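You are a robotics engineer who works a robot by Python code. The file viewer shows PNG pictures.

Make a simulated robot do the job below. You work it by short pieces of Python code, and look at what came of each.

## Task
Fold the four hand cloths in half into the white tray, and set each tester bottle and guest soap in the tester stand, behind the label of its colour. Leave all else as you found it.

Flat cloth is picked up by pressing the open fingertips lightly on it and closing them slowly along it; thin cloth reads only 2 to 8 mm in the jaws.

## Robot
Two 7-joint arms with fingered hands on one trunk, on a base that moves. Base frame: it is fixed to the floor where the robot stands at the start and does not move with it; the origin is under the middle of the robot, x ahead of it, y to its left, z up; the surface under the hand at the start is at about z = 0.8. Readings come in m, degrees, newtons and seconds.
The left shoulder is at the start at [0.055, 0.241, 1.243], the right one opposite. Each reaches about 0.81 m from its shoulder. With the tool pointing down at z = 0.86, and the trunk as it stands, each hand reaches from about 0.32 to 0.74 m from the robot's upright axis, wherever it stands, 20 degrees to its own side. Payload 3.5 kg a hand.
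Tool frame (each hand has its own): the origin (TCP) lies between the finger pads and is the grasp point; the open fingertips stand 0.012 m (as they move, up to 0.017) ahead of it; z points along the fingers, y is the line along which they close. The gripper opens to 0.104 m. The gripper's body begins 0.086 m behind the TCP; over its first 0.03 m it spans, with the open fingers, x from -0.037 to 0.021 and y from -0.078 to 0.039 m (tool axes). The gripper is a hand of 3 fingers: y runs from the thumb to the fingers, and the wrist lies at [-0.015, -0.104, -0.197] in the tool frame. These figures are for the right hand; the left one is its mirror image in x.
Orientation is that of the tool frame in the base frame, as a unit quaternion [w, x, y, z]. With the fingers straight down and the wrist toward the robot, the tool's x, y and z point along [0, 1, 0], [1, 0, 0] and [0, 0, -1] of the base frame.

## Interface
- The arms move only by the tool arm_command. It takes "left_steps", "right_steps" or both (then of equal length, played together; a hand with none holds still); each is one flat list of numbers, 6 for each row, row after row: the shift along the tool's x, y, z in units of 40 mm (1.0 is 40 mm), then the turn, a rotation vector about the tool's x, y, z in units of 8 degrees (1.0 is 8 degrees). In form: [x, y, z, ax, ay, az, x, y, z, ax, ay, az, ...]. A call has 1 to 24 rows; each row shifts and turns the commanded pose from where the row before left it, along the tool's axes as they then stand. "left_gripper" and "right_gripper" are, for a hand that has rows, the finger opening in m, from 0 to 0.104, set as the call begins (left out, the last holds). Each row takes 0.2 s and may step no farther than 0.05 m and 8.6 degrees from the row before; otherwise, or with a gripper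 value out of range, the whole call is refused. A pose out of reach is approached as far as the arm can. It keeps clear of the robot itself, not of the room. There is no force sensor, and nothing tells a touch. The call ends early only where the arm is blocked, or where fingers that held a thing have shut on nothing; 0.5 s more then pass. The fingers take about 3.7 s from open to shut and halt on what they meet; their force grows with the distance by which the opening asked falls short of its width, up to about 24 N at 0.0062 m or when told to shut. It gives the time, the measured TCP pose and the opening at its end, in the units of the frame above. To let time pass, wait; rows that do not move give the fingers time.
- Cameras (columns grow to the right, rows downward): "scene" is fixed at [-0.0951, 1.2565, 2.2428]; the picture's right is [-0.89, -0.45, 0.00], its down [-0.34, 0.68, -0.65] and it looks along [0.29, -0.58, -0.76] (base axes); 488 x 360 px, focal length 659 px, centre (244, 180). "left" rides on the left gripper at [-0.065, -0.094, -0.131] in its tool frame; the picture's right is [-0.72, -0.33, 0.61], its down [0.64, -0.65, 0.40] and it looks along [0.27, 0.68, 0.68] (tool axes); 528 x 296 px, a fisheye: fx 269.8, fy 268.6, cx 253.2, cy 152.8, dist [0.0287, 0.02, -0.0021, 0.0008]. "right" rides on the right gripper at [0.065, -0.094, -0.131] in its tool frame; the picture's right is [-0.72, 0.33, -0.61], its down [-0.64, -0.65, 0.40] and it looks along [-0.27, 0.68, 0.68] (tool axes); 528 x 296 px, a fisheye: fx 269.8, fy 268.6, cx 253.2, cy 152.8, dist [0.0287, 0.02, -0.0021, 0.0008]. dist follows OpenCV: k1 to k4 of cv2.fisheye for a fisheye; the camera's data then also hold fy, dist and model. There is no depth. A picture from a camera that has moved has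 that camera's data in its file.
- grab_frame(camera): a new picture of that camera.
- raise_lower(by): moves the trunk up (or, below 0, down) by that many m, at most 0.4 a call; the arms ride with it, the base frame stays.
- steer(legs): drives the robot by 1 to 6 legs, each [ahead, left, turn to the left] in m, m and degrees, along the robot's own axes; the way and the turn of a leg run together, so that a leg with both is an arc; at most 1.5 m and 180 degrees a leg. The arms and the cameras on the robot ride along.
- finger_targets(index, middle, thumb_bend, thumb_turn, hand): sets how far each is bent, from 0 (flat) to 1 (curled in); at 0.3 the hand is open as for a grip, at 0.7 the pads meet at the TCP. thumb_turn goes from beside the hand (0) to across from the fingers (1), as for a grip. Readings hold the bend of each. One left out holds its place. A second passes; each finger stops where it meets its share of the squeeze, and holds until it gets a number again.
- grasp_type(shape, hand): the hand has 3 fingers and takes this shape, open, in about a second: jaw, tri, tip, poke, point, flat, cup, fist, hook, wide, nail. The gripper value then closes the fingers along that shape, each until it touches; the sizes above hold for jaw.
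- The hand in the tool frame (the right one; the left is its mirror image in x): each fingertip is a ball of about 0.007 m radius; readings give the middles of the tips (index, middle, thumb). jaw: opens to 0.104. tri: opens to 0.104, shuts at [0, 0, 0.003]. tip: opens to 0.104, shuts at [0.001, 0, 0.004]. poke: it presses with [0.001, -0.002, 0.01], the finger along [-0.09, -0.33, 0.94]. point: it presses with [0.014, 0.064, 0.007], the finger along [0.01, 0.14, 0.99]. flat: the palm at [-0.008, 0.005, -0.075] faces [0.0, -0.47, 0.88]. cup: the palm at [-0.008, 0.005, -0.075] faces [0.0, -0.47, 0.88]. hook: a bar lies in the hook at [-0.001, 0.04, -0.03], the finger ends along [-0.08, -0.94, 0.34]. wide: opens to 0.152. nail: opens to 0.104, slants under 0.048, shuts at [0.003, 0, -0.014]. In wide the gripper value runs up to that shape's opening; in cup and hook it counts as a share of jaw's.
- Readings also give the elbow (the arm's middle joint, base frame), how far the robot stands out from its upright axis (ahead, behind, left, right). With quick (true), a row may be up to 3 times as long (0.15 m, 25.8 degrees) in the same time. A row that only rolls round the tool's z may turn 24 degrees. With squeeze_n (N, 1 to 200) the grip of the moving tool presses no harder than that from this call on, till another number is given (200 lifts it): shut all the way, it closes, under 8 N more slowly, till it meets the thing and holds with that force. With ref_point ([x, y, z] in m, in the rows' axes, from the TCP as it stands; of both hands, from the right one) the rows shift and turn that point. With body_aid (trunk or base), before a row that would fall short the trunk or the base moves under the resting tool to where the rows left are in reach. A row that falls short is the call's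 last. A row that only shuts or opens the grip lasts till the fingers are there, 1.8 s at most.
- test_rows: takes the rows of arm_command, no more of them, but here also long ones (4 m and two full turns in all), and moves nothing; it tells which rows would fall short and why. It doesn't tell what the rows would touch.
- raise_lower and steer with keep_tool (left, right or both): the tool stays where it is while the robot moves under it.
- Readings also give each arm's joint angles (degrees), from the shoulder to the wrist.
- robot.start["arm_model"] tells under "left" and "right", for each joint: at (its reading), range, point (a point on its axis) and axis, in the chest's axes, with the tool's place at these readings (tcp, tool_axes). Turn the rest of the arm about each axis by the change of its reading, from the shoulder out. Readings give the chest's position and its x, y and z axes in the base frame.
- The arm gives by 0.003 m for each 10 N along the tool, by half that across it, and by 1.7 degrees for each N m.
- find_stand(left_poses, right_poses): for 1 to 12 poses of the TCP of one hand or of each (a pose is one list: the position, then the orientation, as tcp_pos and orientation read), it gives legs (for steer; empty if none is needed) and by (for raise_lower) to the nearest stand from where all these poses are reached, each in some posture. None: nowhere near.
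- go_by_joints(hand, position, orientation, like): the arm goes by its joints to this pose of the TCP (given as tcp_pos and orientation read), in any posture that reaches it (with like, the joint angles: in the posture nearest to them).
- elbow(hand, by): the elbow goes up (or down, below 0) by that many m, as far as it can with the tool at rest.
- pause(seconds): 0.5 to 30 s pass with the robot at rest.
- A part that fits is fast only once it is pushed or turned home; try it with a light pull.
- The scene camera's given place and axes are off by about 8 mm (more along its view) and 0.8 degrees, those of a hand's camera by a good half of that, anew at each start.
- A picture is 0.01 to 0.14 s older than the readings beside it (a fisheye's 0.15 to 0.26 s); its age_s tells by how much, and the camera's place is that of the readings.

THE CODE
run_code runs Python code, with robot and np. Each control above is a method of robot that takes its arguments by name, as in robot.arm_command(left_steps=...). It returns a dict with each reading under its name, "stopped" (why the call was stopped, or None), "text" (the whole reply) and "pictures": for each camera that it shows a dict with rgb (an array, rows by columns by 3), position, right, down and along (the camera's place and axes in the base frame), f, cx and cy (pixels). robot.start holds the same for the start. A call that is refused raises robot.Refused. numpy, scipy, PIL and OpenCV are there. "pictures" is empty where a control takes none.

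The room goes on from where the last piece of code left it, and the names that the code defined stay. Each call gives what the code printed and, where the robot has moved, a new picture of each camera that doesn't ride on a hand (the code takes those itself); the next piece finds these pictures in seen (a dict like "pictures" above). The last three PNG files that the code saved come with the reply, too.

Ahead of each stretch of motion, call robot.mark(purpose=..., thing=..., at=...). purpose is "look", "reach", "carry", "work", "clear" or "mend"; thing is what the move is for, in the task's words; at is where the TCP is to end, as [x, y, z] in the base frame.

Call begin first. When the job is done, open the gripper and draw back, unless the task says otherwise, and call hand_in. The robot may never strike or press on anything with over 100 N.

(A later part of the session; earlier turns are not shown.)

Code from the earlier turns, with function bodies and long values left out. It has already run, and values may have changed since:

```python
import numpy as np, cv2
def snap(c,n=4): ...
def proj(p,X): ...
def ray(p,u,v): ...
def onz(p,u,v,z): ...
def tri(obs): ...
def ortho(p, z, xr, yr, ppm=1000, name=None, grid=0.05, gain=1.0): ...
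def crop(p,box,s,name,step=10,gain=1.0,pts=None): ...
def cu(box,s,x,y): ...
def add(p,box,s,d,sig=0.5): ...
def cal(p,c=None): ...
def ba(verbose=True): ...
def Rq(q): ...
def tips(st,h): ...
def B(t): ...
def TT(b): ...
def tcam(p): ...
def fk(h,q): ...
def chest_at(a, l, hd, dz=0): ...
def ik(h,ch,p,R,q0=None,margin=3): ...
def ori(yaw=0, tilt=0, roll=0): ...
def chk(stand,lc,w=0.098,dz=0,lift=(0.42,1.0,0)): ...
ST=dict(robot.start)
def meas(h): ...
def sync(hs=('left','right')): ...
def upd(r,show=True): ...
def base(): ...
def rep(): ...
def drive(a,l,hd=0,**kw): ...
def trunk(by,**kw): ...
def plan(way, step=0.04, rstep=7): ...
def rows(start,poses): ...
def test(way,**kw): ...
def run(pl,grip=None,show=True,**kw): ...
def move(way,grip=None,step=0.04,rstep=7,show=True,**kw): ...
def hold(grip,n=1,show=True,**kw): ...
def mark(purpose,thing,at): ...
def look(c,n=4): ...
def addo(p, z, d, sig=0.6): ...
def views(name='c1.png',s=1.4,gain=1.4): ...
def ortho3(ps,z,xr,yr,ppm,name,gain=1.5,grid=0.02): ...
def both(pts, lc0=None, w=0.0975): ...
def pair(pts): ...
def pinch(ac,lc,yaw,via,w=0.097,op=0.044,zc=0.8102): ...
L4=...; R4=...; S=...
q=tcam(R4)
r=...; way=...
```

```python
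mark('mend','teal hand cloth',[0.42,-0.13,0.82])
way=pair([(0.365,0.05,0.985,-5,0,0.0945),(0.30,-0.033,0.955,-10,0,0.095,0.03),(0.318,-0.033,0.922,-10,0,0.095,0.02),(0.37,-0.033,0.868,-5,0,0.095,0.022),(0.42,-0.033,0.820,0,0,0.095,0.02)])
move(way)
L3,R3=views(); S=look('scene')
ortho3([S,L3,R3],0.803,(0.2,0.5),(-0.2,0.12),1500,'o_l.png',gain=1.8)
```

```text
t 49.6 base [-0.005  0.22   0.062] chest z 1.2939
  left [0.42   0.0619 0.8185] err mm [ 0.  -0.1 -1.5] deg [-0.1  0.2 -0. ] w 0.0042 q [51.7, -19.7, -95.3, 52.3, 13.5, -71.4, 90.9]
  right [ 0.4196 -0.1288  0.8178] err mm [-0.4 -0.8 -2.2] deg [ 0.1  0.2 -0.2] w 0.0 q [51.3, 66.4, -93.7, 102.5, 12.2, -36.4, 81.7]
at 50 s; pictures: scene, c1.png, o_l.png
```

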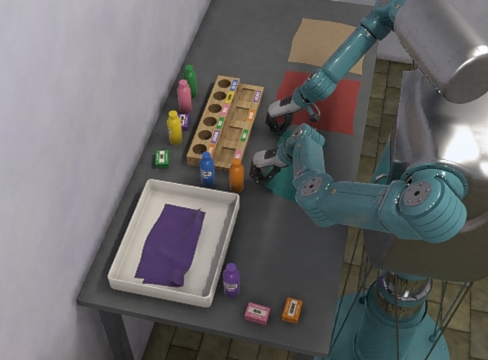

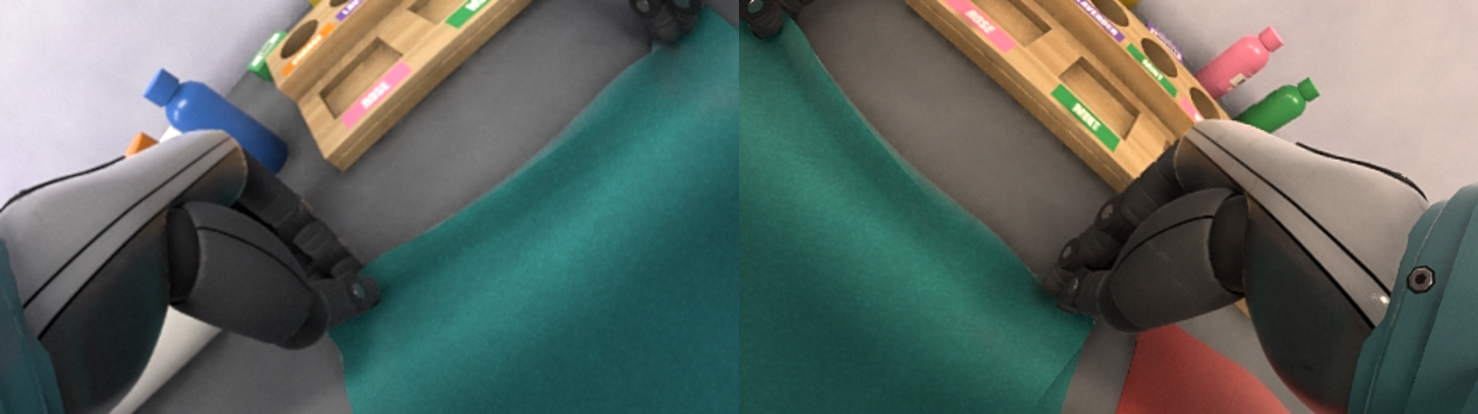

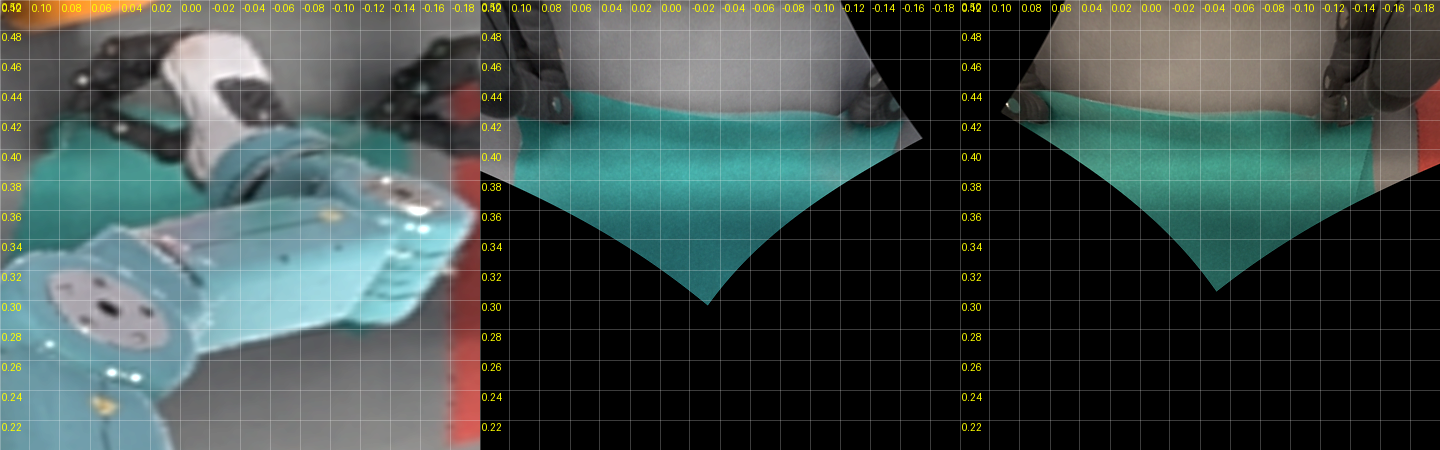

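```python
pl=plan({'right':[([0.42,-0.128,0.823],ori(),0.001),([0.414,-0.122,0.842],ori(),0.004)]})
pl['right']+= [pl['right'][-1]]*3
run(pl,grip={'right':0.08})
print(ST['right_fingertips'])
L3,R3=views(); S=look('scene')
ortho3([S,L3,R3],0.803,(0.2,0.5),(-0.2,0.12),1500,'o_l.png',gain=1.8)
```

```text
t 52.9 base [-0.005  0.22   0.062] chest z 1.2939
  left [0.4196 0.0621 0.819 ] err mm [-0.4  0.1 -1. ] deg [-0.1  0.1 -0. ] w 0.0042 q [51.7, -19.6, -95.3, 52.5, 13.4, -71.5, 91.0]
  right [ 0.4132 -0.1225  0.8405] err mm [-0.8 -0.5 -1.5] deg [ 0.1  0.1 -0.2] w 0.0785 q [52.7, 69.1, -93.1, 108.2, 14.2, -39.8, 80.2]
[[0.0062, 0.0473, 0.0041], [-0.0105, 0.0468, 0.0039], [-0.0001, -0.0488, 0.0027]]
at 53 s; pictures: scene, c1.png, o_l.png
```

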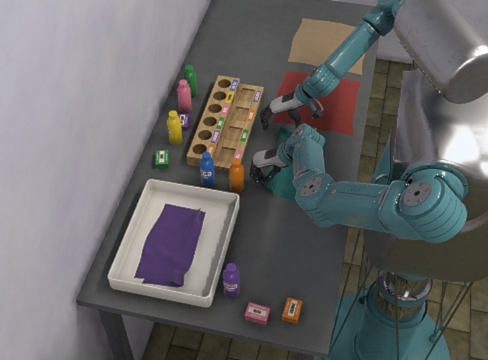

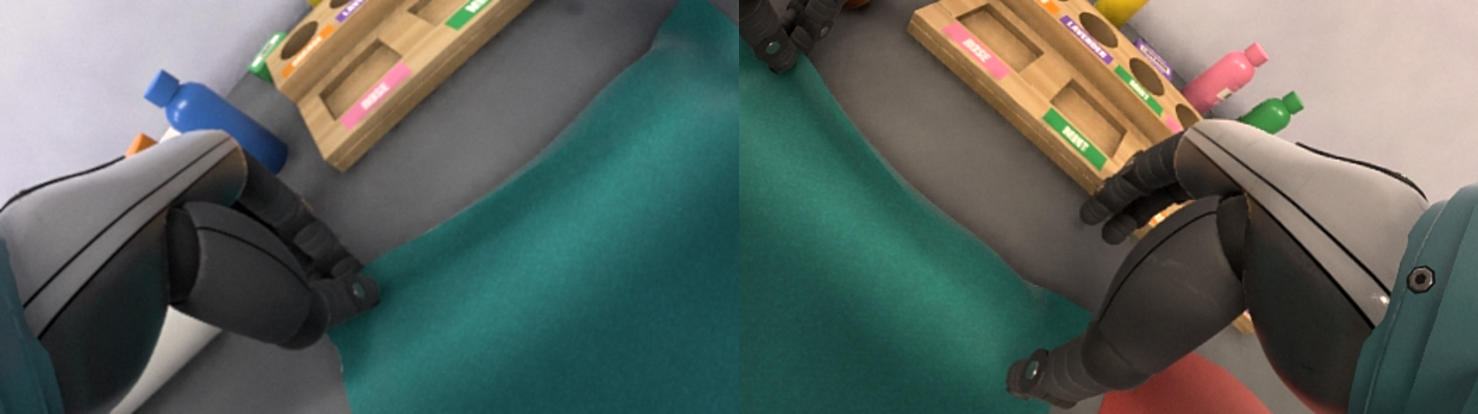

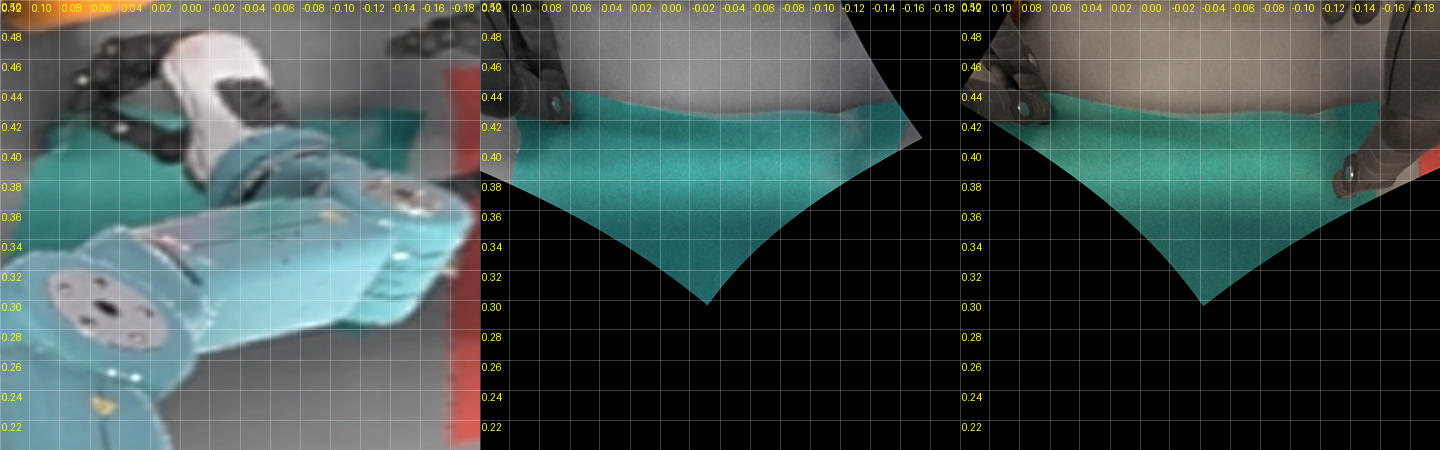

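```python
move({'right':[([0.413,-0.121,0.821],ori(),0.012),([0.413,-0.121,0.8115],ori(),0.005)]})
print(ST['right_fingertips'])
try: hold({'right':0},n=4)
except RuntimeError: pass
print(ST['right_fingertips'])
L3,R3=views(); S=look('scene')
ortho3([S,L3,R3],0.803,(0.2,0.5),(-0.2,0.12),1500,'o_l.png',gain=1.8)
```

```text
t 54.0 base [-0.005  0.22   0.062] chest z 1.294
  left [0.4196 0.0623 0.8192] err mm [-0.4  0.3 -0.8] deg [-0.1  0.1 -0. ] w 0.0042 q [51.7, -19.6, -95.3, 52.5, 13.4, -71.5, 91.0]
  right [ 0.4129 -0.1215  0.8119] err mm [-0.1 -0.5  0.4] deg [ 0.1 -0.2 -0.2] w 0.0778 q [48.7, 65.7, -92.3, 103.1, 9.3, -37.6, 83.6]
[[0.0062, 0.0473, 0.0041], [-0.0108, 0.0459, 0.0038], [-0.0001, -0.0488, 0.0027]]
t 58.3 base [-0.005  0.22   0.062] chest z 1.294
  left [0.4197 0.0622 0.8192] err mm [-0.3  0.2 -0.8] deg [-0.2  0.1 -0. ] w 0.0042 q [51.7, -19.6, -95.3, 52.5, 13.4, -71.5, 91.0]
  right [ 0.4132 -0.1204  0.8121] err mm [0.2 0.6 0.6] deg [ 0.2 -0.  -0. ] w 0.0 q [48.9, 65.7, -92.3, 103.1, 9.7, -37.6, 83.3]
[[0.0057, -0.0042, 0.002], [-0.0089, -0.0021, 0.0033], [-0.0004, -0.0171, 0.0025]]
at 58 s; pictures: scene, c1.png, o_l.png
```

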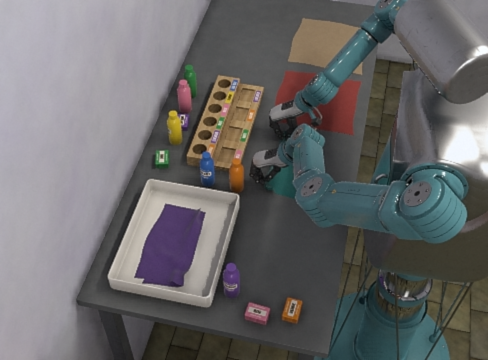

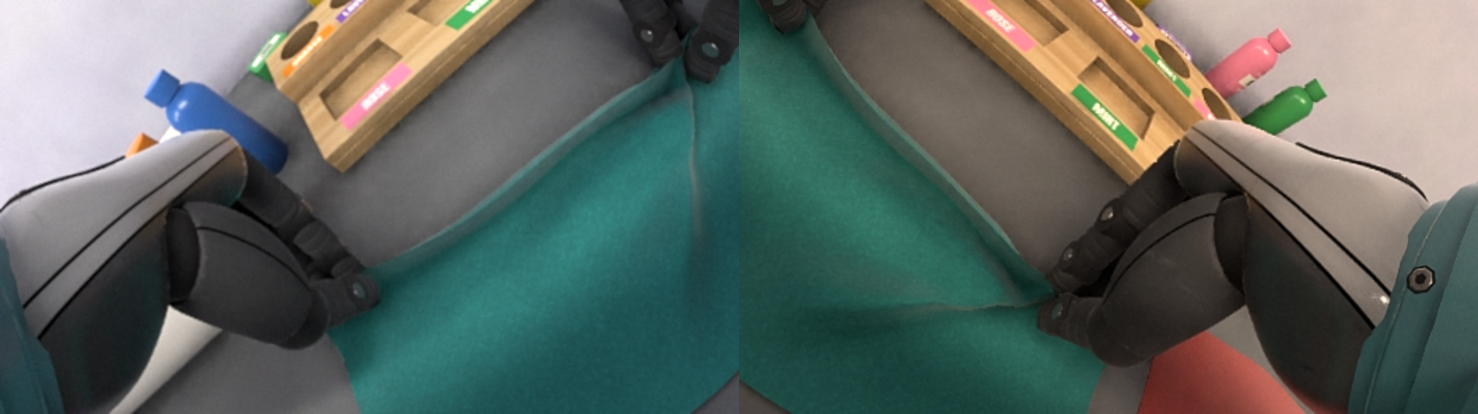

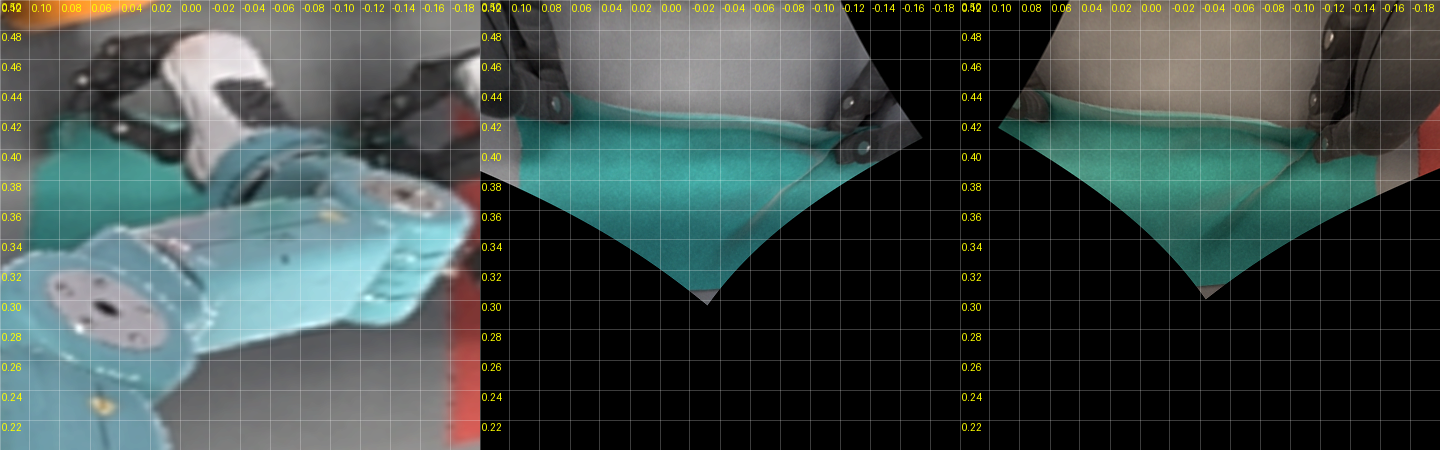

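```python
mark('carry','teal hand cloth',[0.58,0.415,0.84])
way={'left':[([0.415,0.062,0.85],ori(),0.012)],'right':[([0.413,-0.121,0.85],ori(),0.012)]}
move(way)
print(ST['right_fingertips'])
L3,R3=views(); S=look('scene')
ortho3([S,L3,R3],0.803,(0.2,0.5),(-0.2,0.12),1500,'o_l.png',gain=1.8)
```

```text
t 59.6 base [-0.005  0.22   0.062] chest z 1.2938
  left [0.4146 0.0626 0.8485] err mm [-0.4  0.6 -1.5] deg [-0.2  0.1 -0. ] w 0.0042 q [51.8, -17.1, -90.8, 61.3, 11.5, -78.4, 88.6]
  right [ 0.4123 -0.1214  0.8487] err mm [-0.7 -0.4 -1.3] deg [ 0.1  0.1 -0.2] w 0.0 q [52.6, 70.0, -91.9, 109.9, 15.4, -40.8, 79.0]
[[0.0063, -0.0026, 0.0019], [-0.0112, -0.0021, 0.0043], [0.0004, -0.0162, 0.0017]]
at 60 s; pictures: scene, c1.png, o_l.png
```

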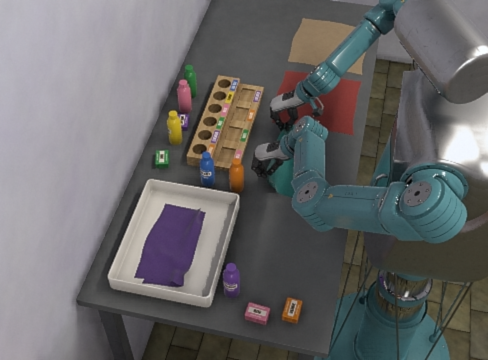

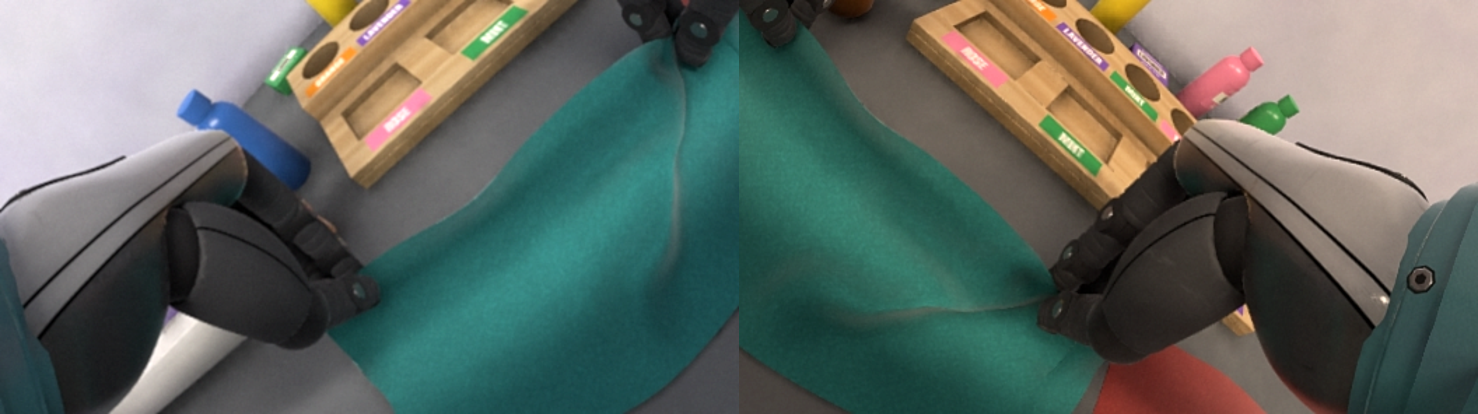

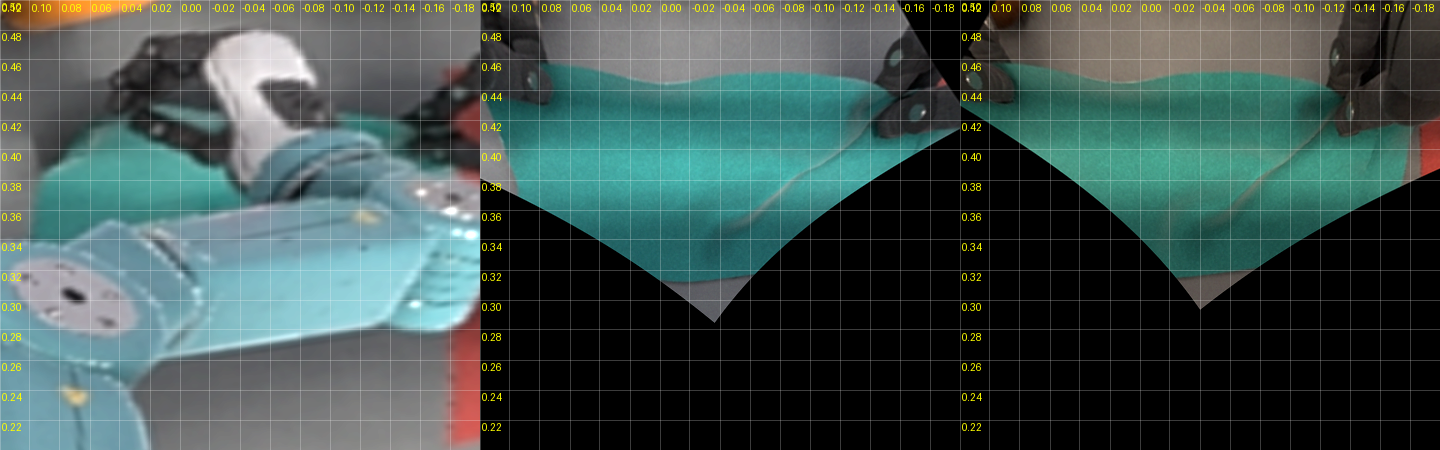

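```python
way=pair([(0.39,-0.02,0.925,0,0,0.092,0.026),(0.40,0.07,0.99,0,0,0.092,0.033),(0.42,0.22,1.0,0,0,0.092)])
for w in way['right']: w[0][0]+=0.008
r=test(way)
if 'short' not in r['text']:
    move(way)
    L4=look('left');R4=look('right'); S=look('scene'); crop(S,(160,70,360,280),4.5,'c3.png',gain=1.5,step=20)
    crop(L4,(200,0,528,296),3,'c1.png',gain=1.6,step=20)
    crop(R4,(0,0,300,296),3,'c2.png',gain=1.6,step=20)
```

```text
12 rows: every row is in reach
left fingertips at the last pose, as now bent (base frame): [[0.342, 0.405, 0.995], [0.337, 0.416, 0.997], [0.331, 0.4, 0.998]]
right fingertips at the last pose, as now bent (base frame): [[0.38, 0.231, 0.997], [0.385, 0.214, 0.995], [0.369, 0.222, 0.997]]
t 63.0 base [-0.005  0.22   0.062] chest z 1.2944
  left [0.4203 0.3126 0.9993] err mm [ 0.3  0.6 -0.7] deg [-0.1  0.1 -0. ] w 0.0042 q [66.1, 33.7, -81.2, 125.2, 30.1, -94.6, 84.4]
  right [0.4269 0.1271 0.9992] err mm [-1.1 -0.9 -0.8] deg [ 0.1  0.1 -0.2] w 0.0 q [72.0, 34.3, -86.9, 123.9, 32.9, -91.0, 87.7]
at 63 s; pictures: scene, c3.png, c1.png, c2.png
```

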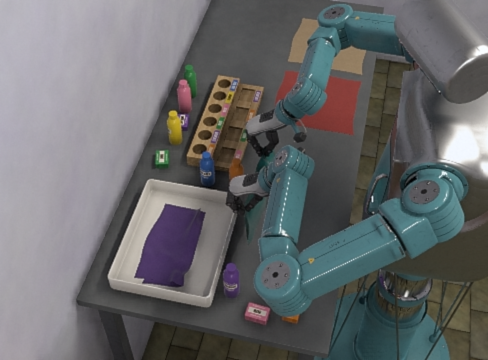

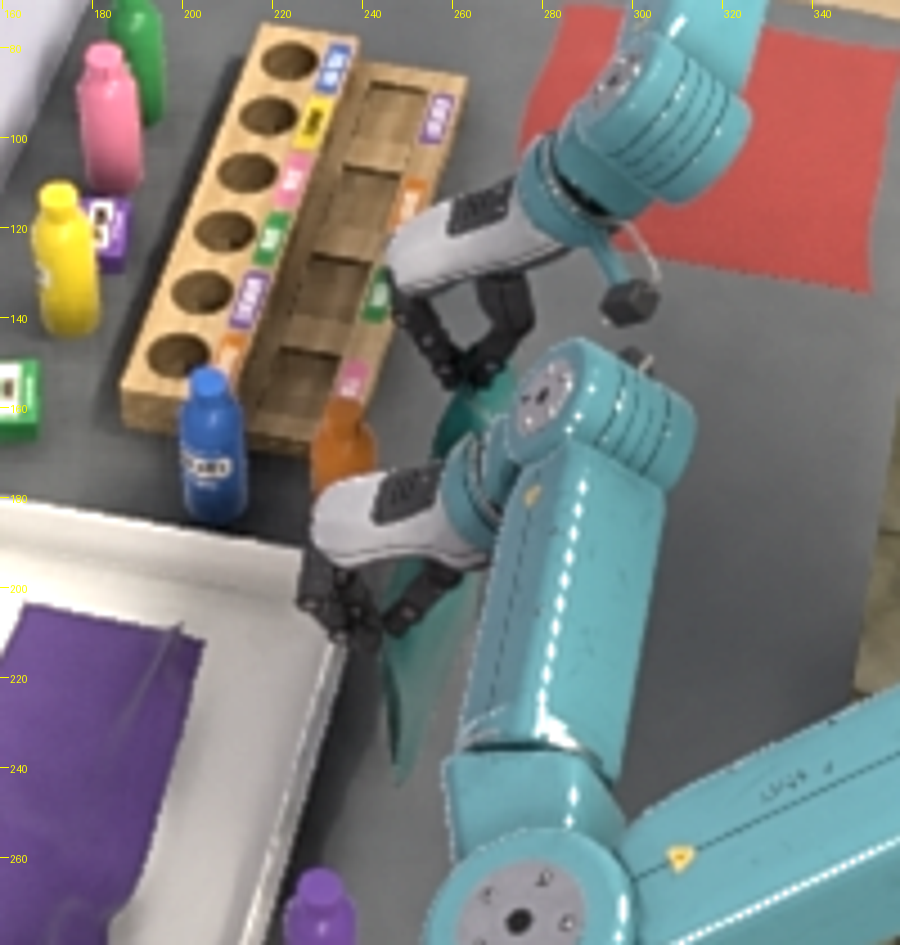

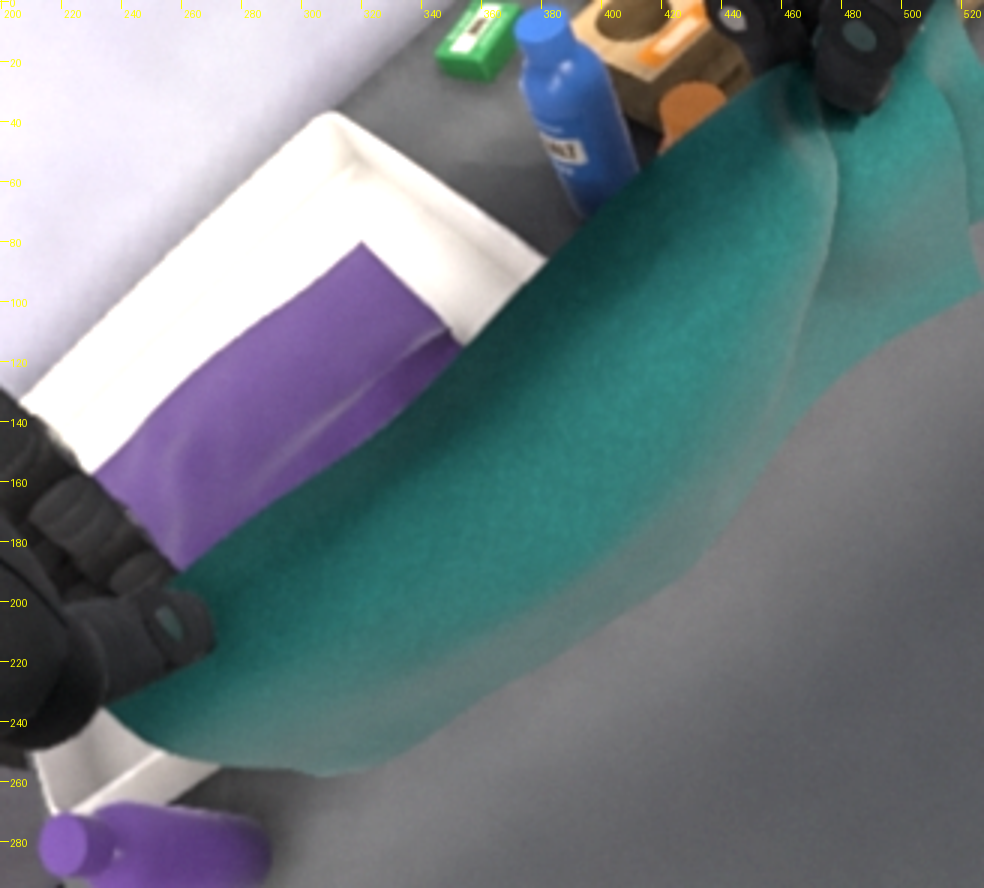

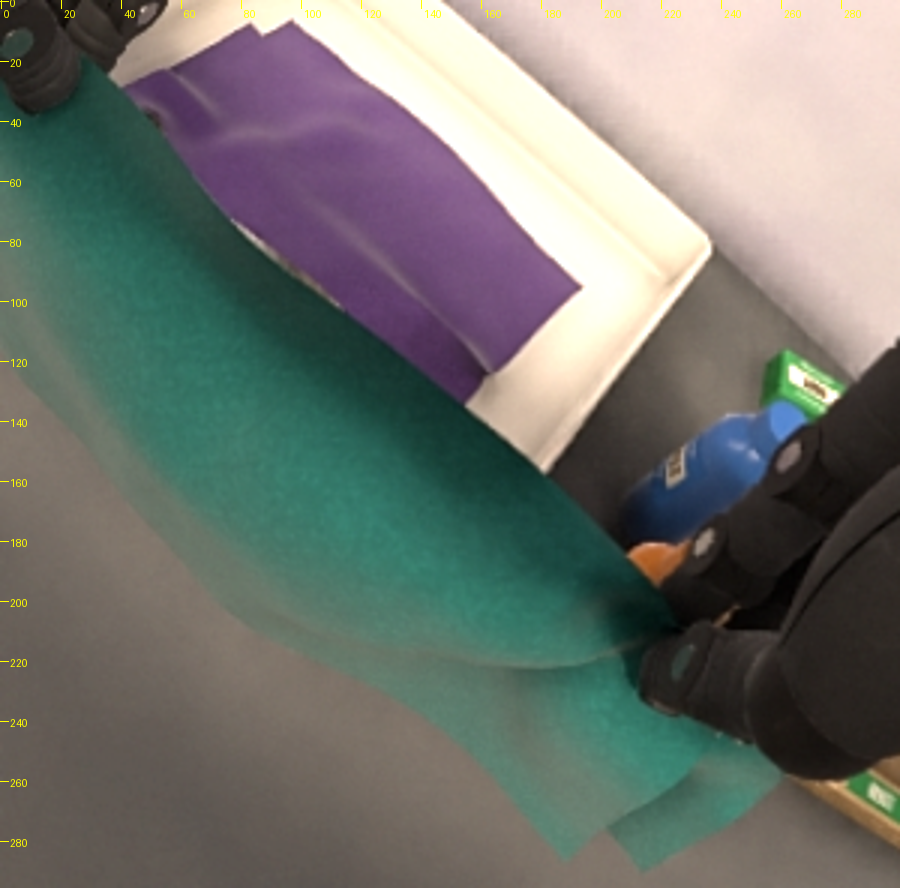

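```python
def lay(w,dz=0.0,da=0.0,dr=0.0,lc=0.325,first=(0.50,0.275,1.005,6)):
    way=pair([first+(0,w),(0.62,lc-0.003,0.985,14,0,w),(0.70+da,lc,0.942+dz,19,0,w,0.03),(0.676+da,lc,0.910+dz,20,0,w,0.018),(0.624+da,lc,0.866+dz,20,0,w,0.022),(0.578+da,lc,0.831+dz,20,0,w,0.02)])
    for q in way['right']: q[0][0]+=dr
    r=test(way); assert 'short' not in r['text']
    move(way)
lay(0.0925,dz=0.004,dr=0.008)
L4,R4=views(); S=look('scene'); crop(S,(90,130,300,320),4.5,'c2.png',gain=1.2,step=0)
```

```text
20 rows: right hand would fall short: row 10 (row 10: the arm is stretched; short by 0.006 m and 0.0 degrees; another posture of the arm reaches the last pose; with body_aid the robot looks for a place from which the rows are in reach)
left fingertips at the last pose, as now bent (base frame): [[0.471, 0.545, 0.833], [0.466, 0.556, 0.835], [0.46, 0.541, 0.832]]
right fingertips at the last pose, as now bent (base frame): [[0.51, 0.37, 0.832], [0.515, 0.354, 0.83], [0.499, 0.362, 0.827]]
Traceback (most recent call last):
  File "code35", line 7, in <module>
    lay(0.0925,dz=0.004,dr=0.008)
    ~~~^^^^^^^^^^^^^^^^^^^^^^^^^^
  File "code35", line 5, in lay
    r=test(way); assert 'short' not in r['text']
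                        ^^^^^^^^^^^^^^^^^^^^^^^^
AssertionError
at 63 s; pictures: scene
```

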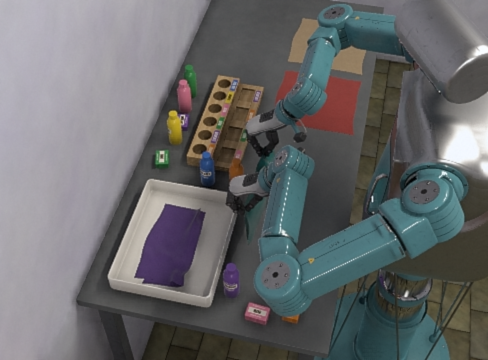

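```python
def lay(w,dz=0.0,far=0.69,end=0.578,dr=0.0,lc=0.325,pre=[(0.455,0.268,1.008,2)]):
    way=pair([q+(0,w) for q in pre]+[(0.53,0.285,1.008,8,0,w),(0.62,lc-0.003,0.985,16,0,w),(far,lc,0.938+dz,23,0,w,0.03),(far-0.02,lc,0.908+dz,23,0,w,0.018),((far-0.02+end)/2-0.002,lc,0.866+dz,21,0,w,0.022),(end,lc,0.831+dz,20,0,w,0.02)])
    for q in way['right']: q[0][0]+=dr
    r=test(way); assert 'short' not in r['text']
    move(way)
lay(0.0925,dz=0.004,far=0.686,dr=0.008)
L4,R4=views(); S=look('scene'); crop(S,(90,130,300,320),4.5,'c2.png',gain=1.2,step=0)
```

```text
19 rows: every row is in reach
left fingertips at the last pose, as now bent (base frame): [[0.471, 0.545, 0.833], [0.465, 0.556, 0.834], [0.459, 0.54, 0.832]]
right fingertips at the last pose, as now bent (base frame): [[0.509, 0.37, 0.832], [0.515, 0.354, 0.83], [0.499, 0.362, 0.827]]
t 68.2 base [-0.005  0.22   0.062] chest z 1.2939
  left [0.578  0.4183 0.8344] err mm [ 0.   0.8 -0.6] deg [ 0.  -0.2  0. ] w 0.004 q [46.7, 34.3, -78.3, 80.0, -10.9, -44.4, 88.2]
  right [0.585  0.2316 0.8348] err mm [-1.  -0.9 -0.2] deg [ 0.1 -0.1 -0.1] w 0.0 q [57.3, 0.4, -95.6, 55.3, -4.6, -55.2, 98.3]
at 68 s; pictures: scene, c1.png, c2.png
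```

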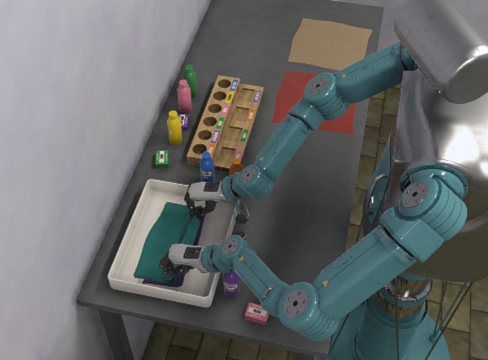

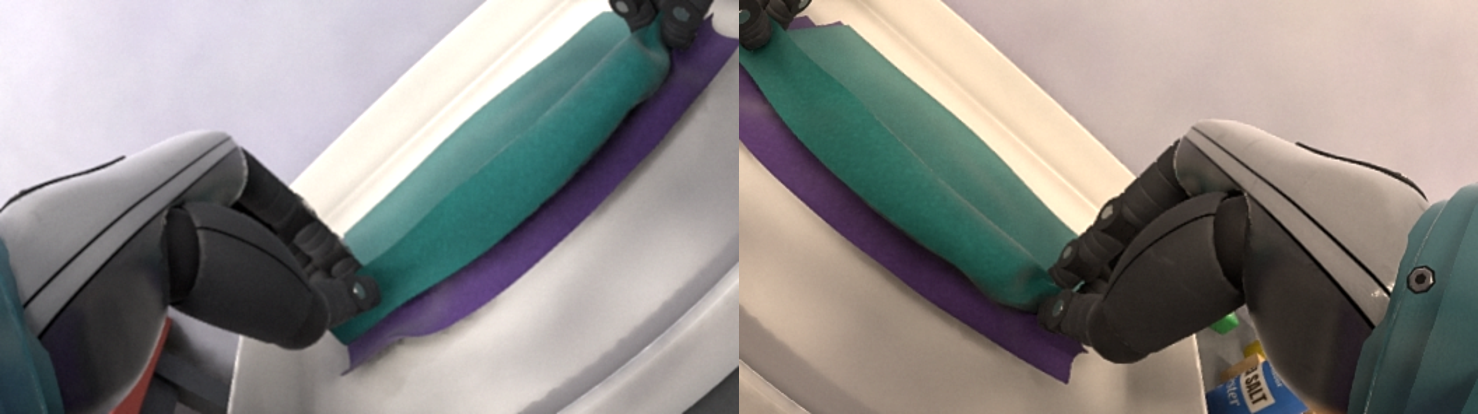

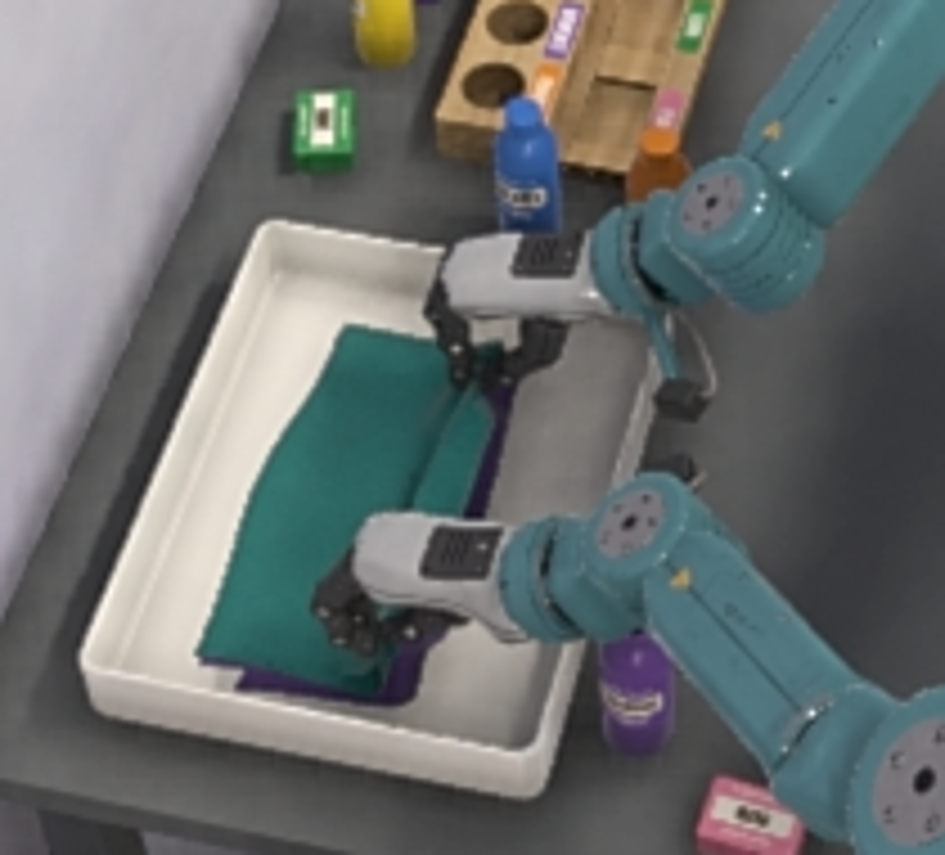

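```python
def release(w,dz,dr=0.0,lc=0.325,end=0.578,to=[(0.45,0.26,0.965,3),(0.375,0.09,0.95,0)],op=0.068):
    way=pair([(end-0.003,lc,0.833+dz,20,0,w,0.001),(end-0.01,lc,0.862+dz,18,0,w,0.011),(0.535,lc-0.005,0.93,11,0,w+0.002,0.03)]+[q+(0,0.097) for q in to])
    for q in way['right'][:2]: q[0][0]+=dr
    r=test(way); assert 'short' not in r['text']
    move(way,grip={'left':op,'right':op})
mark('clear','teal hand cloth',[0.45,0.357,0.965])
release(0.0925,0.004,dr=0.008,to=[(0.45,0.26,0.965,3)])
L4,R4=views(); S=look('scene'); crop(S,(90,130,300,320),4.5,'c2.png',gain=1.2,step=0)
ortho3([S,L4,R4],0.812,(0.46,0.76),(0.15,0.49),1400,'o_l.png',gain=1.2)
```

```text
13 rows: every row is in reach
left fingertips at the last pose, as now bent (base frame): [[0.36, 0.456, 0.96], [0.355, 0.467, 0.962], [0.349, 0.451, 0.963]]
right fingertips at the last pose, as now bent (base frame): [[0.393, 0.27, 0.962], [0.398, 0.254, 0.96], [0.382, 0.261, 0.961]]
t 72.3 base [-0.005  0.22   0.162] chest z 1.293
  left [0.4496 0.3576 0.9636] err mm [-0.4  0.6 -1.4] deg [ 0.  -0.3  0.1] w 0.0673 q [58.1, 41.0, -77.9, 121.8, 21.7, -84.3, 78.0]
  right [0.4489 0.162  0.9646] err mm [-1.1 -1.  -0.4] deg [ 0.2 -0.3  0.2] w 0.069 q [67.9, 27.1, -89.0, 115.1, 24.1, -88.2, 88.3]
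at 72 s; pictures: scene, c1.png, c2.png, o_l.png
```

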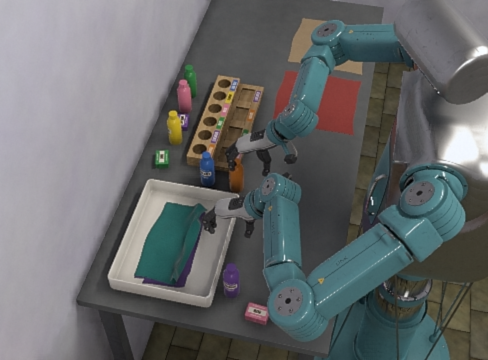

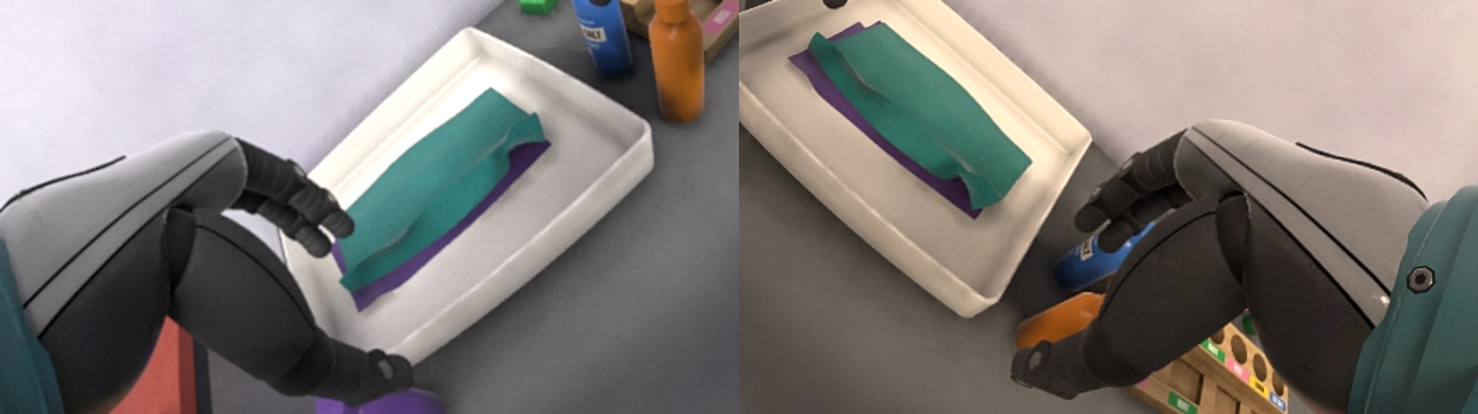

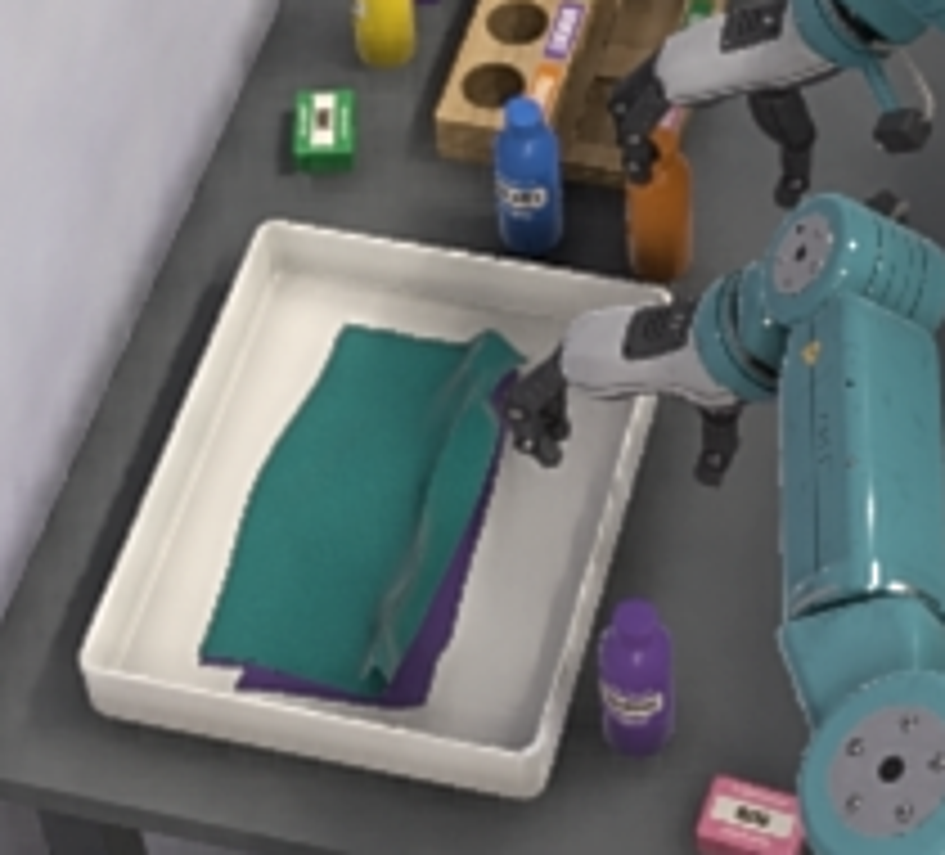

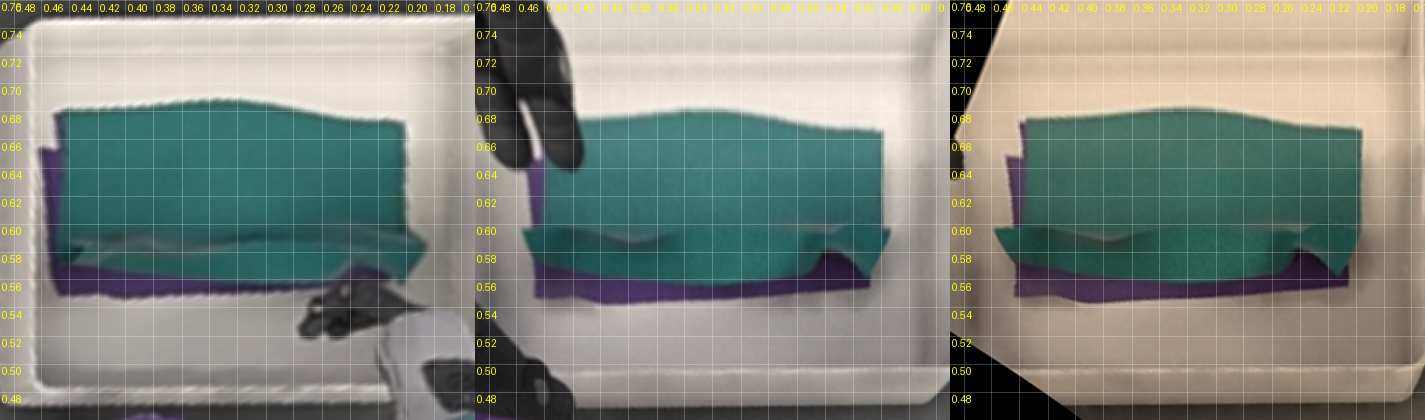

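```python
print(tri([(tcam(L4),243.5,200.5),(tcam(R4),55,23)]))
print(tri([(tcam(L4),384,80.5),(tcam(R4),173,148.5)]))
crop(L4,(220,40,420,240),5,'c1.png',gain=1.4,step=20)
crop(R4,(20,0,220,180),5,'c2.png',gain=1.4,step=20)
```

```text
(array([0.5801532 , 0.44393251, 0.82790557]), array([0.00041543, 0.00041543]))
(array([0.53719213, 0.21067366, 0.8650826 ]), array([0.00650121, 0.00650121]))
at 72 s; pictures: c1.png, c2.png
```

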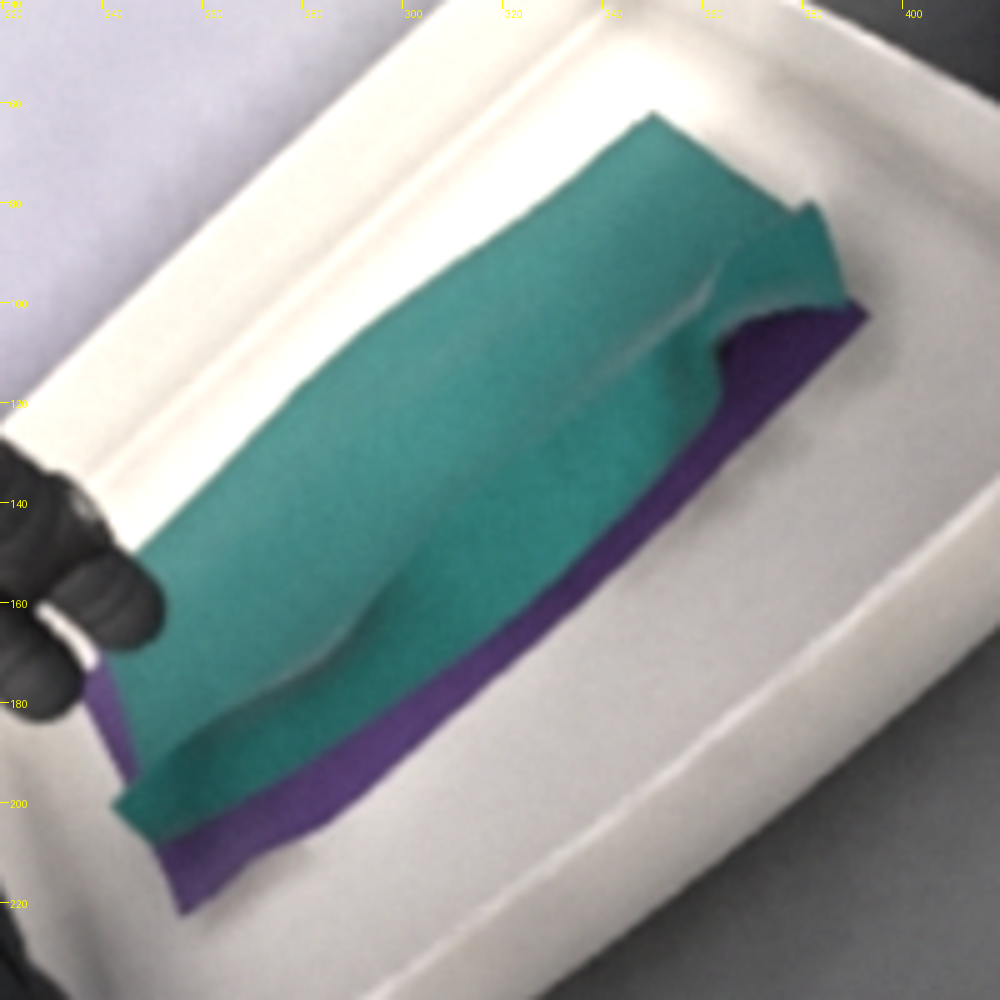

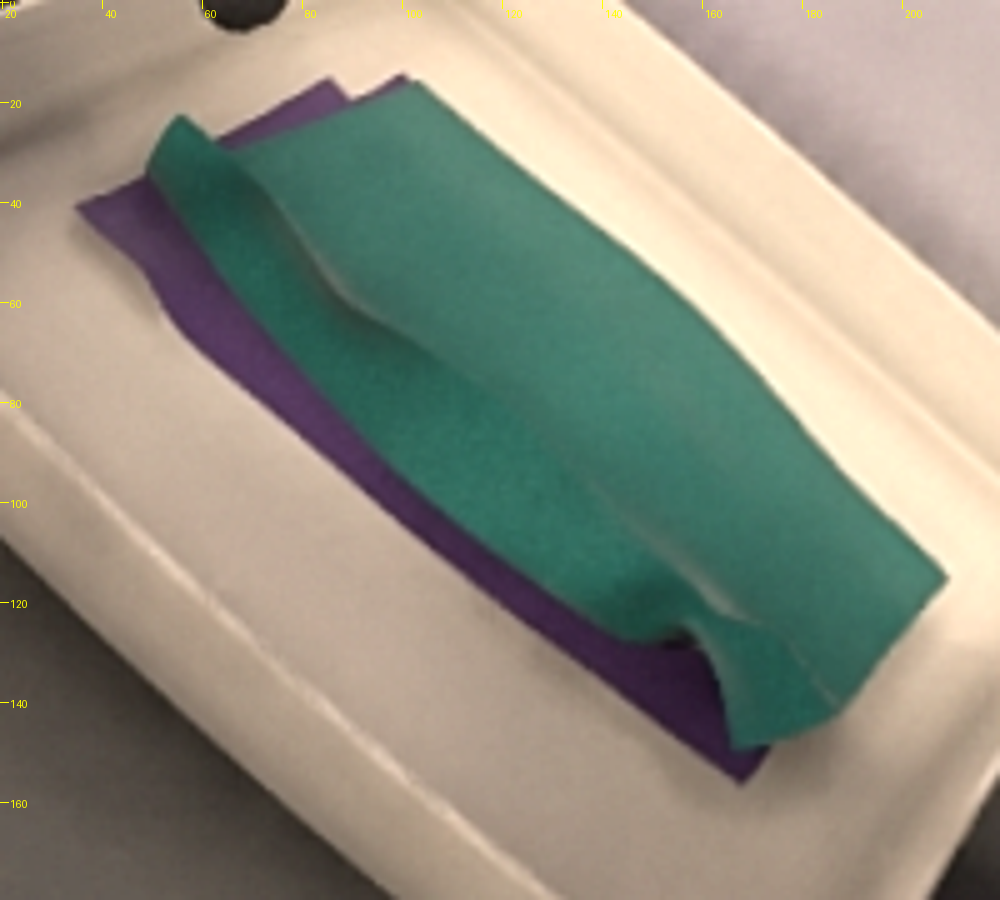

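```python
mark('reach','red hand cloth',[0.3335,-0.214,0.81])
drive(-0.003,-0.11,0)
way=pair([(0.39,-0.17,0.945,0,0,0.097),(0.345,-0.295,0.89,0,0.5,0.097),(0.3335,-0.311,0.85,0,0.5,0.097,0.025)])
r=test(way); assert 'short' not in r['text']
move(way)
L3,R3=views(); S=look('scene')
ortho3([S,L3,R3],0.8,(0.18,0.5),(-0.47,-0.15),1500,'o_l.png',gain=1.5)
```

```text
t 74.7 base [ 0.    -0.104 -0.238] chest z 1.2931
  left [0.4499 0.0305 0.9644] err mm [0. 0. 0.] deg [0. 0. 0.] w 0.0673 q [58.2, 41.1, -77.9, 121.8, 21.8, -84.3, 78.0]
  right [ 0.4489 -0.1653  0.9645] err mm [0. 0. 0.] deg [0. 0. 0.] w 0.069 q [67.9, 27.0, -89.0, 114.9, 24.2, -88.2, 88.3]
10 rows: every row is in reach
left fingertips at the last pose, as now bent (base frame): [[0.415, -0.123, 0.846], [0.411, -0.107, 0.846], [0.332, -0.138, 0.847]]
right fingertips at the last pose, as now bent (base frame): [[0.461, -0.3, 0.847], [0.465, -0.316, 0.847], [0.382, -0.326, 0.848]]
t 77.3 base [ 0.    -0.104 -0.138] chest z 1.2936
  left [ 0.332  -0.2141  0.8497] err mm [-0.6 -0.1 -0.3] deg [-0.1  0.2  0. ] w 0.0673 q [45.0, -5.1, -94.0, 89.1, 4.6, -94.2, 95.1]
  right [ 0.3344 -0.408   0.8505] err mm [ 0.1 -0.   0.5] deg [0.  0.3 0.2] w 0.069 q [49.8, 72.9, -99.2, 125.3, 0.3, -51.7, 91.8]
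at 77 s; pictures: scene, c1.png, o_l.png
```

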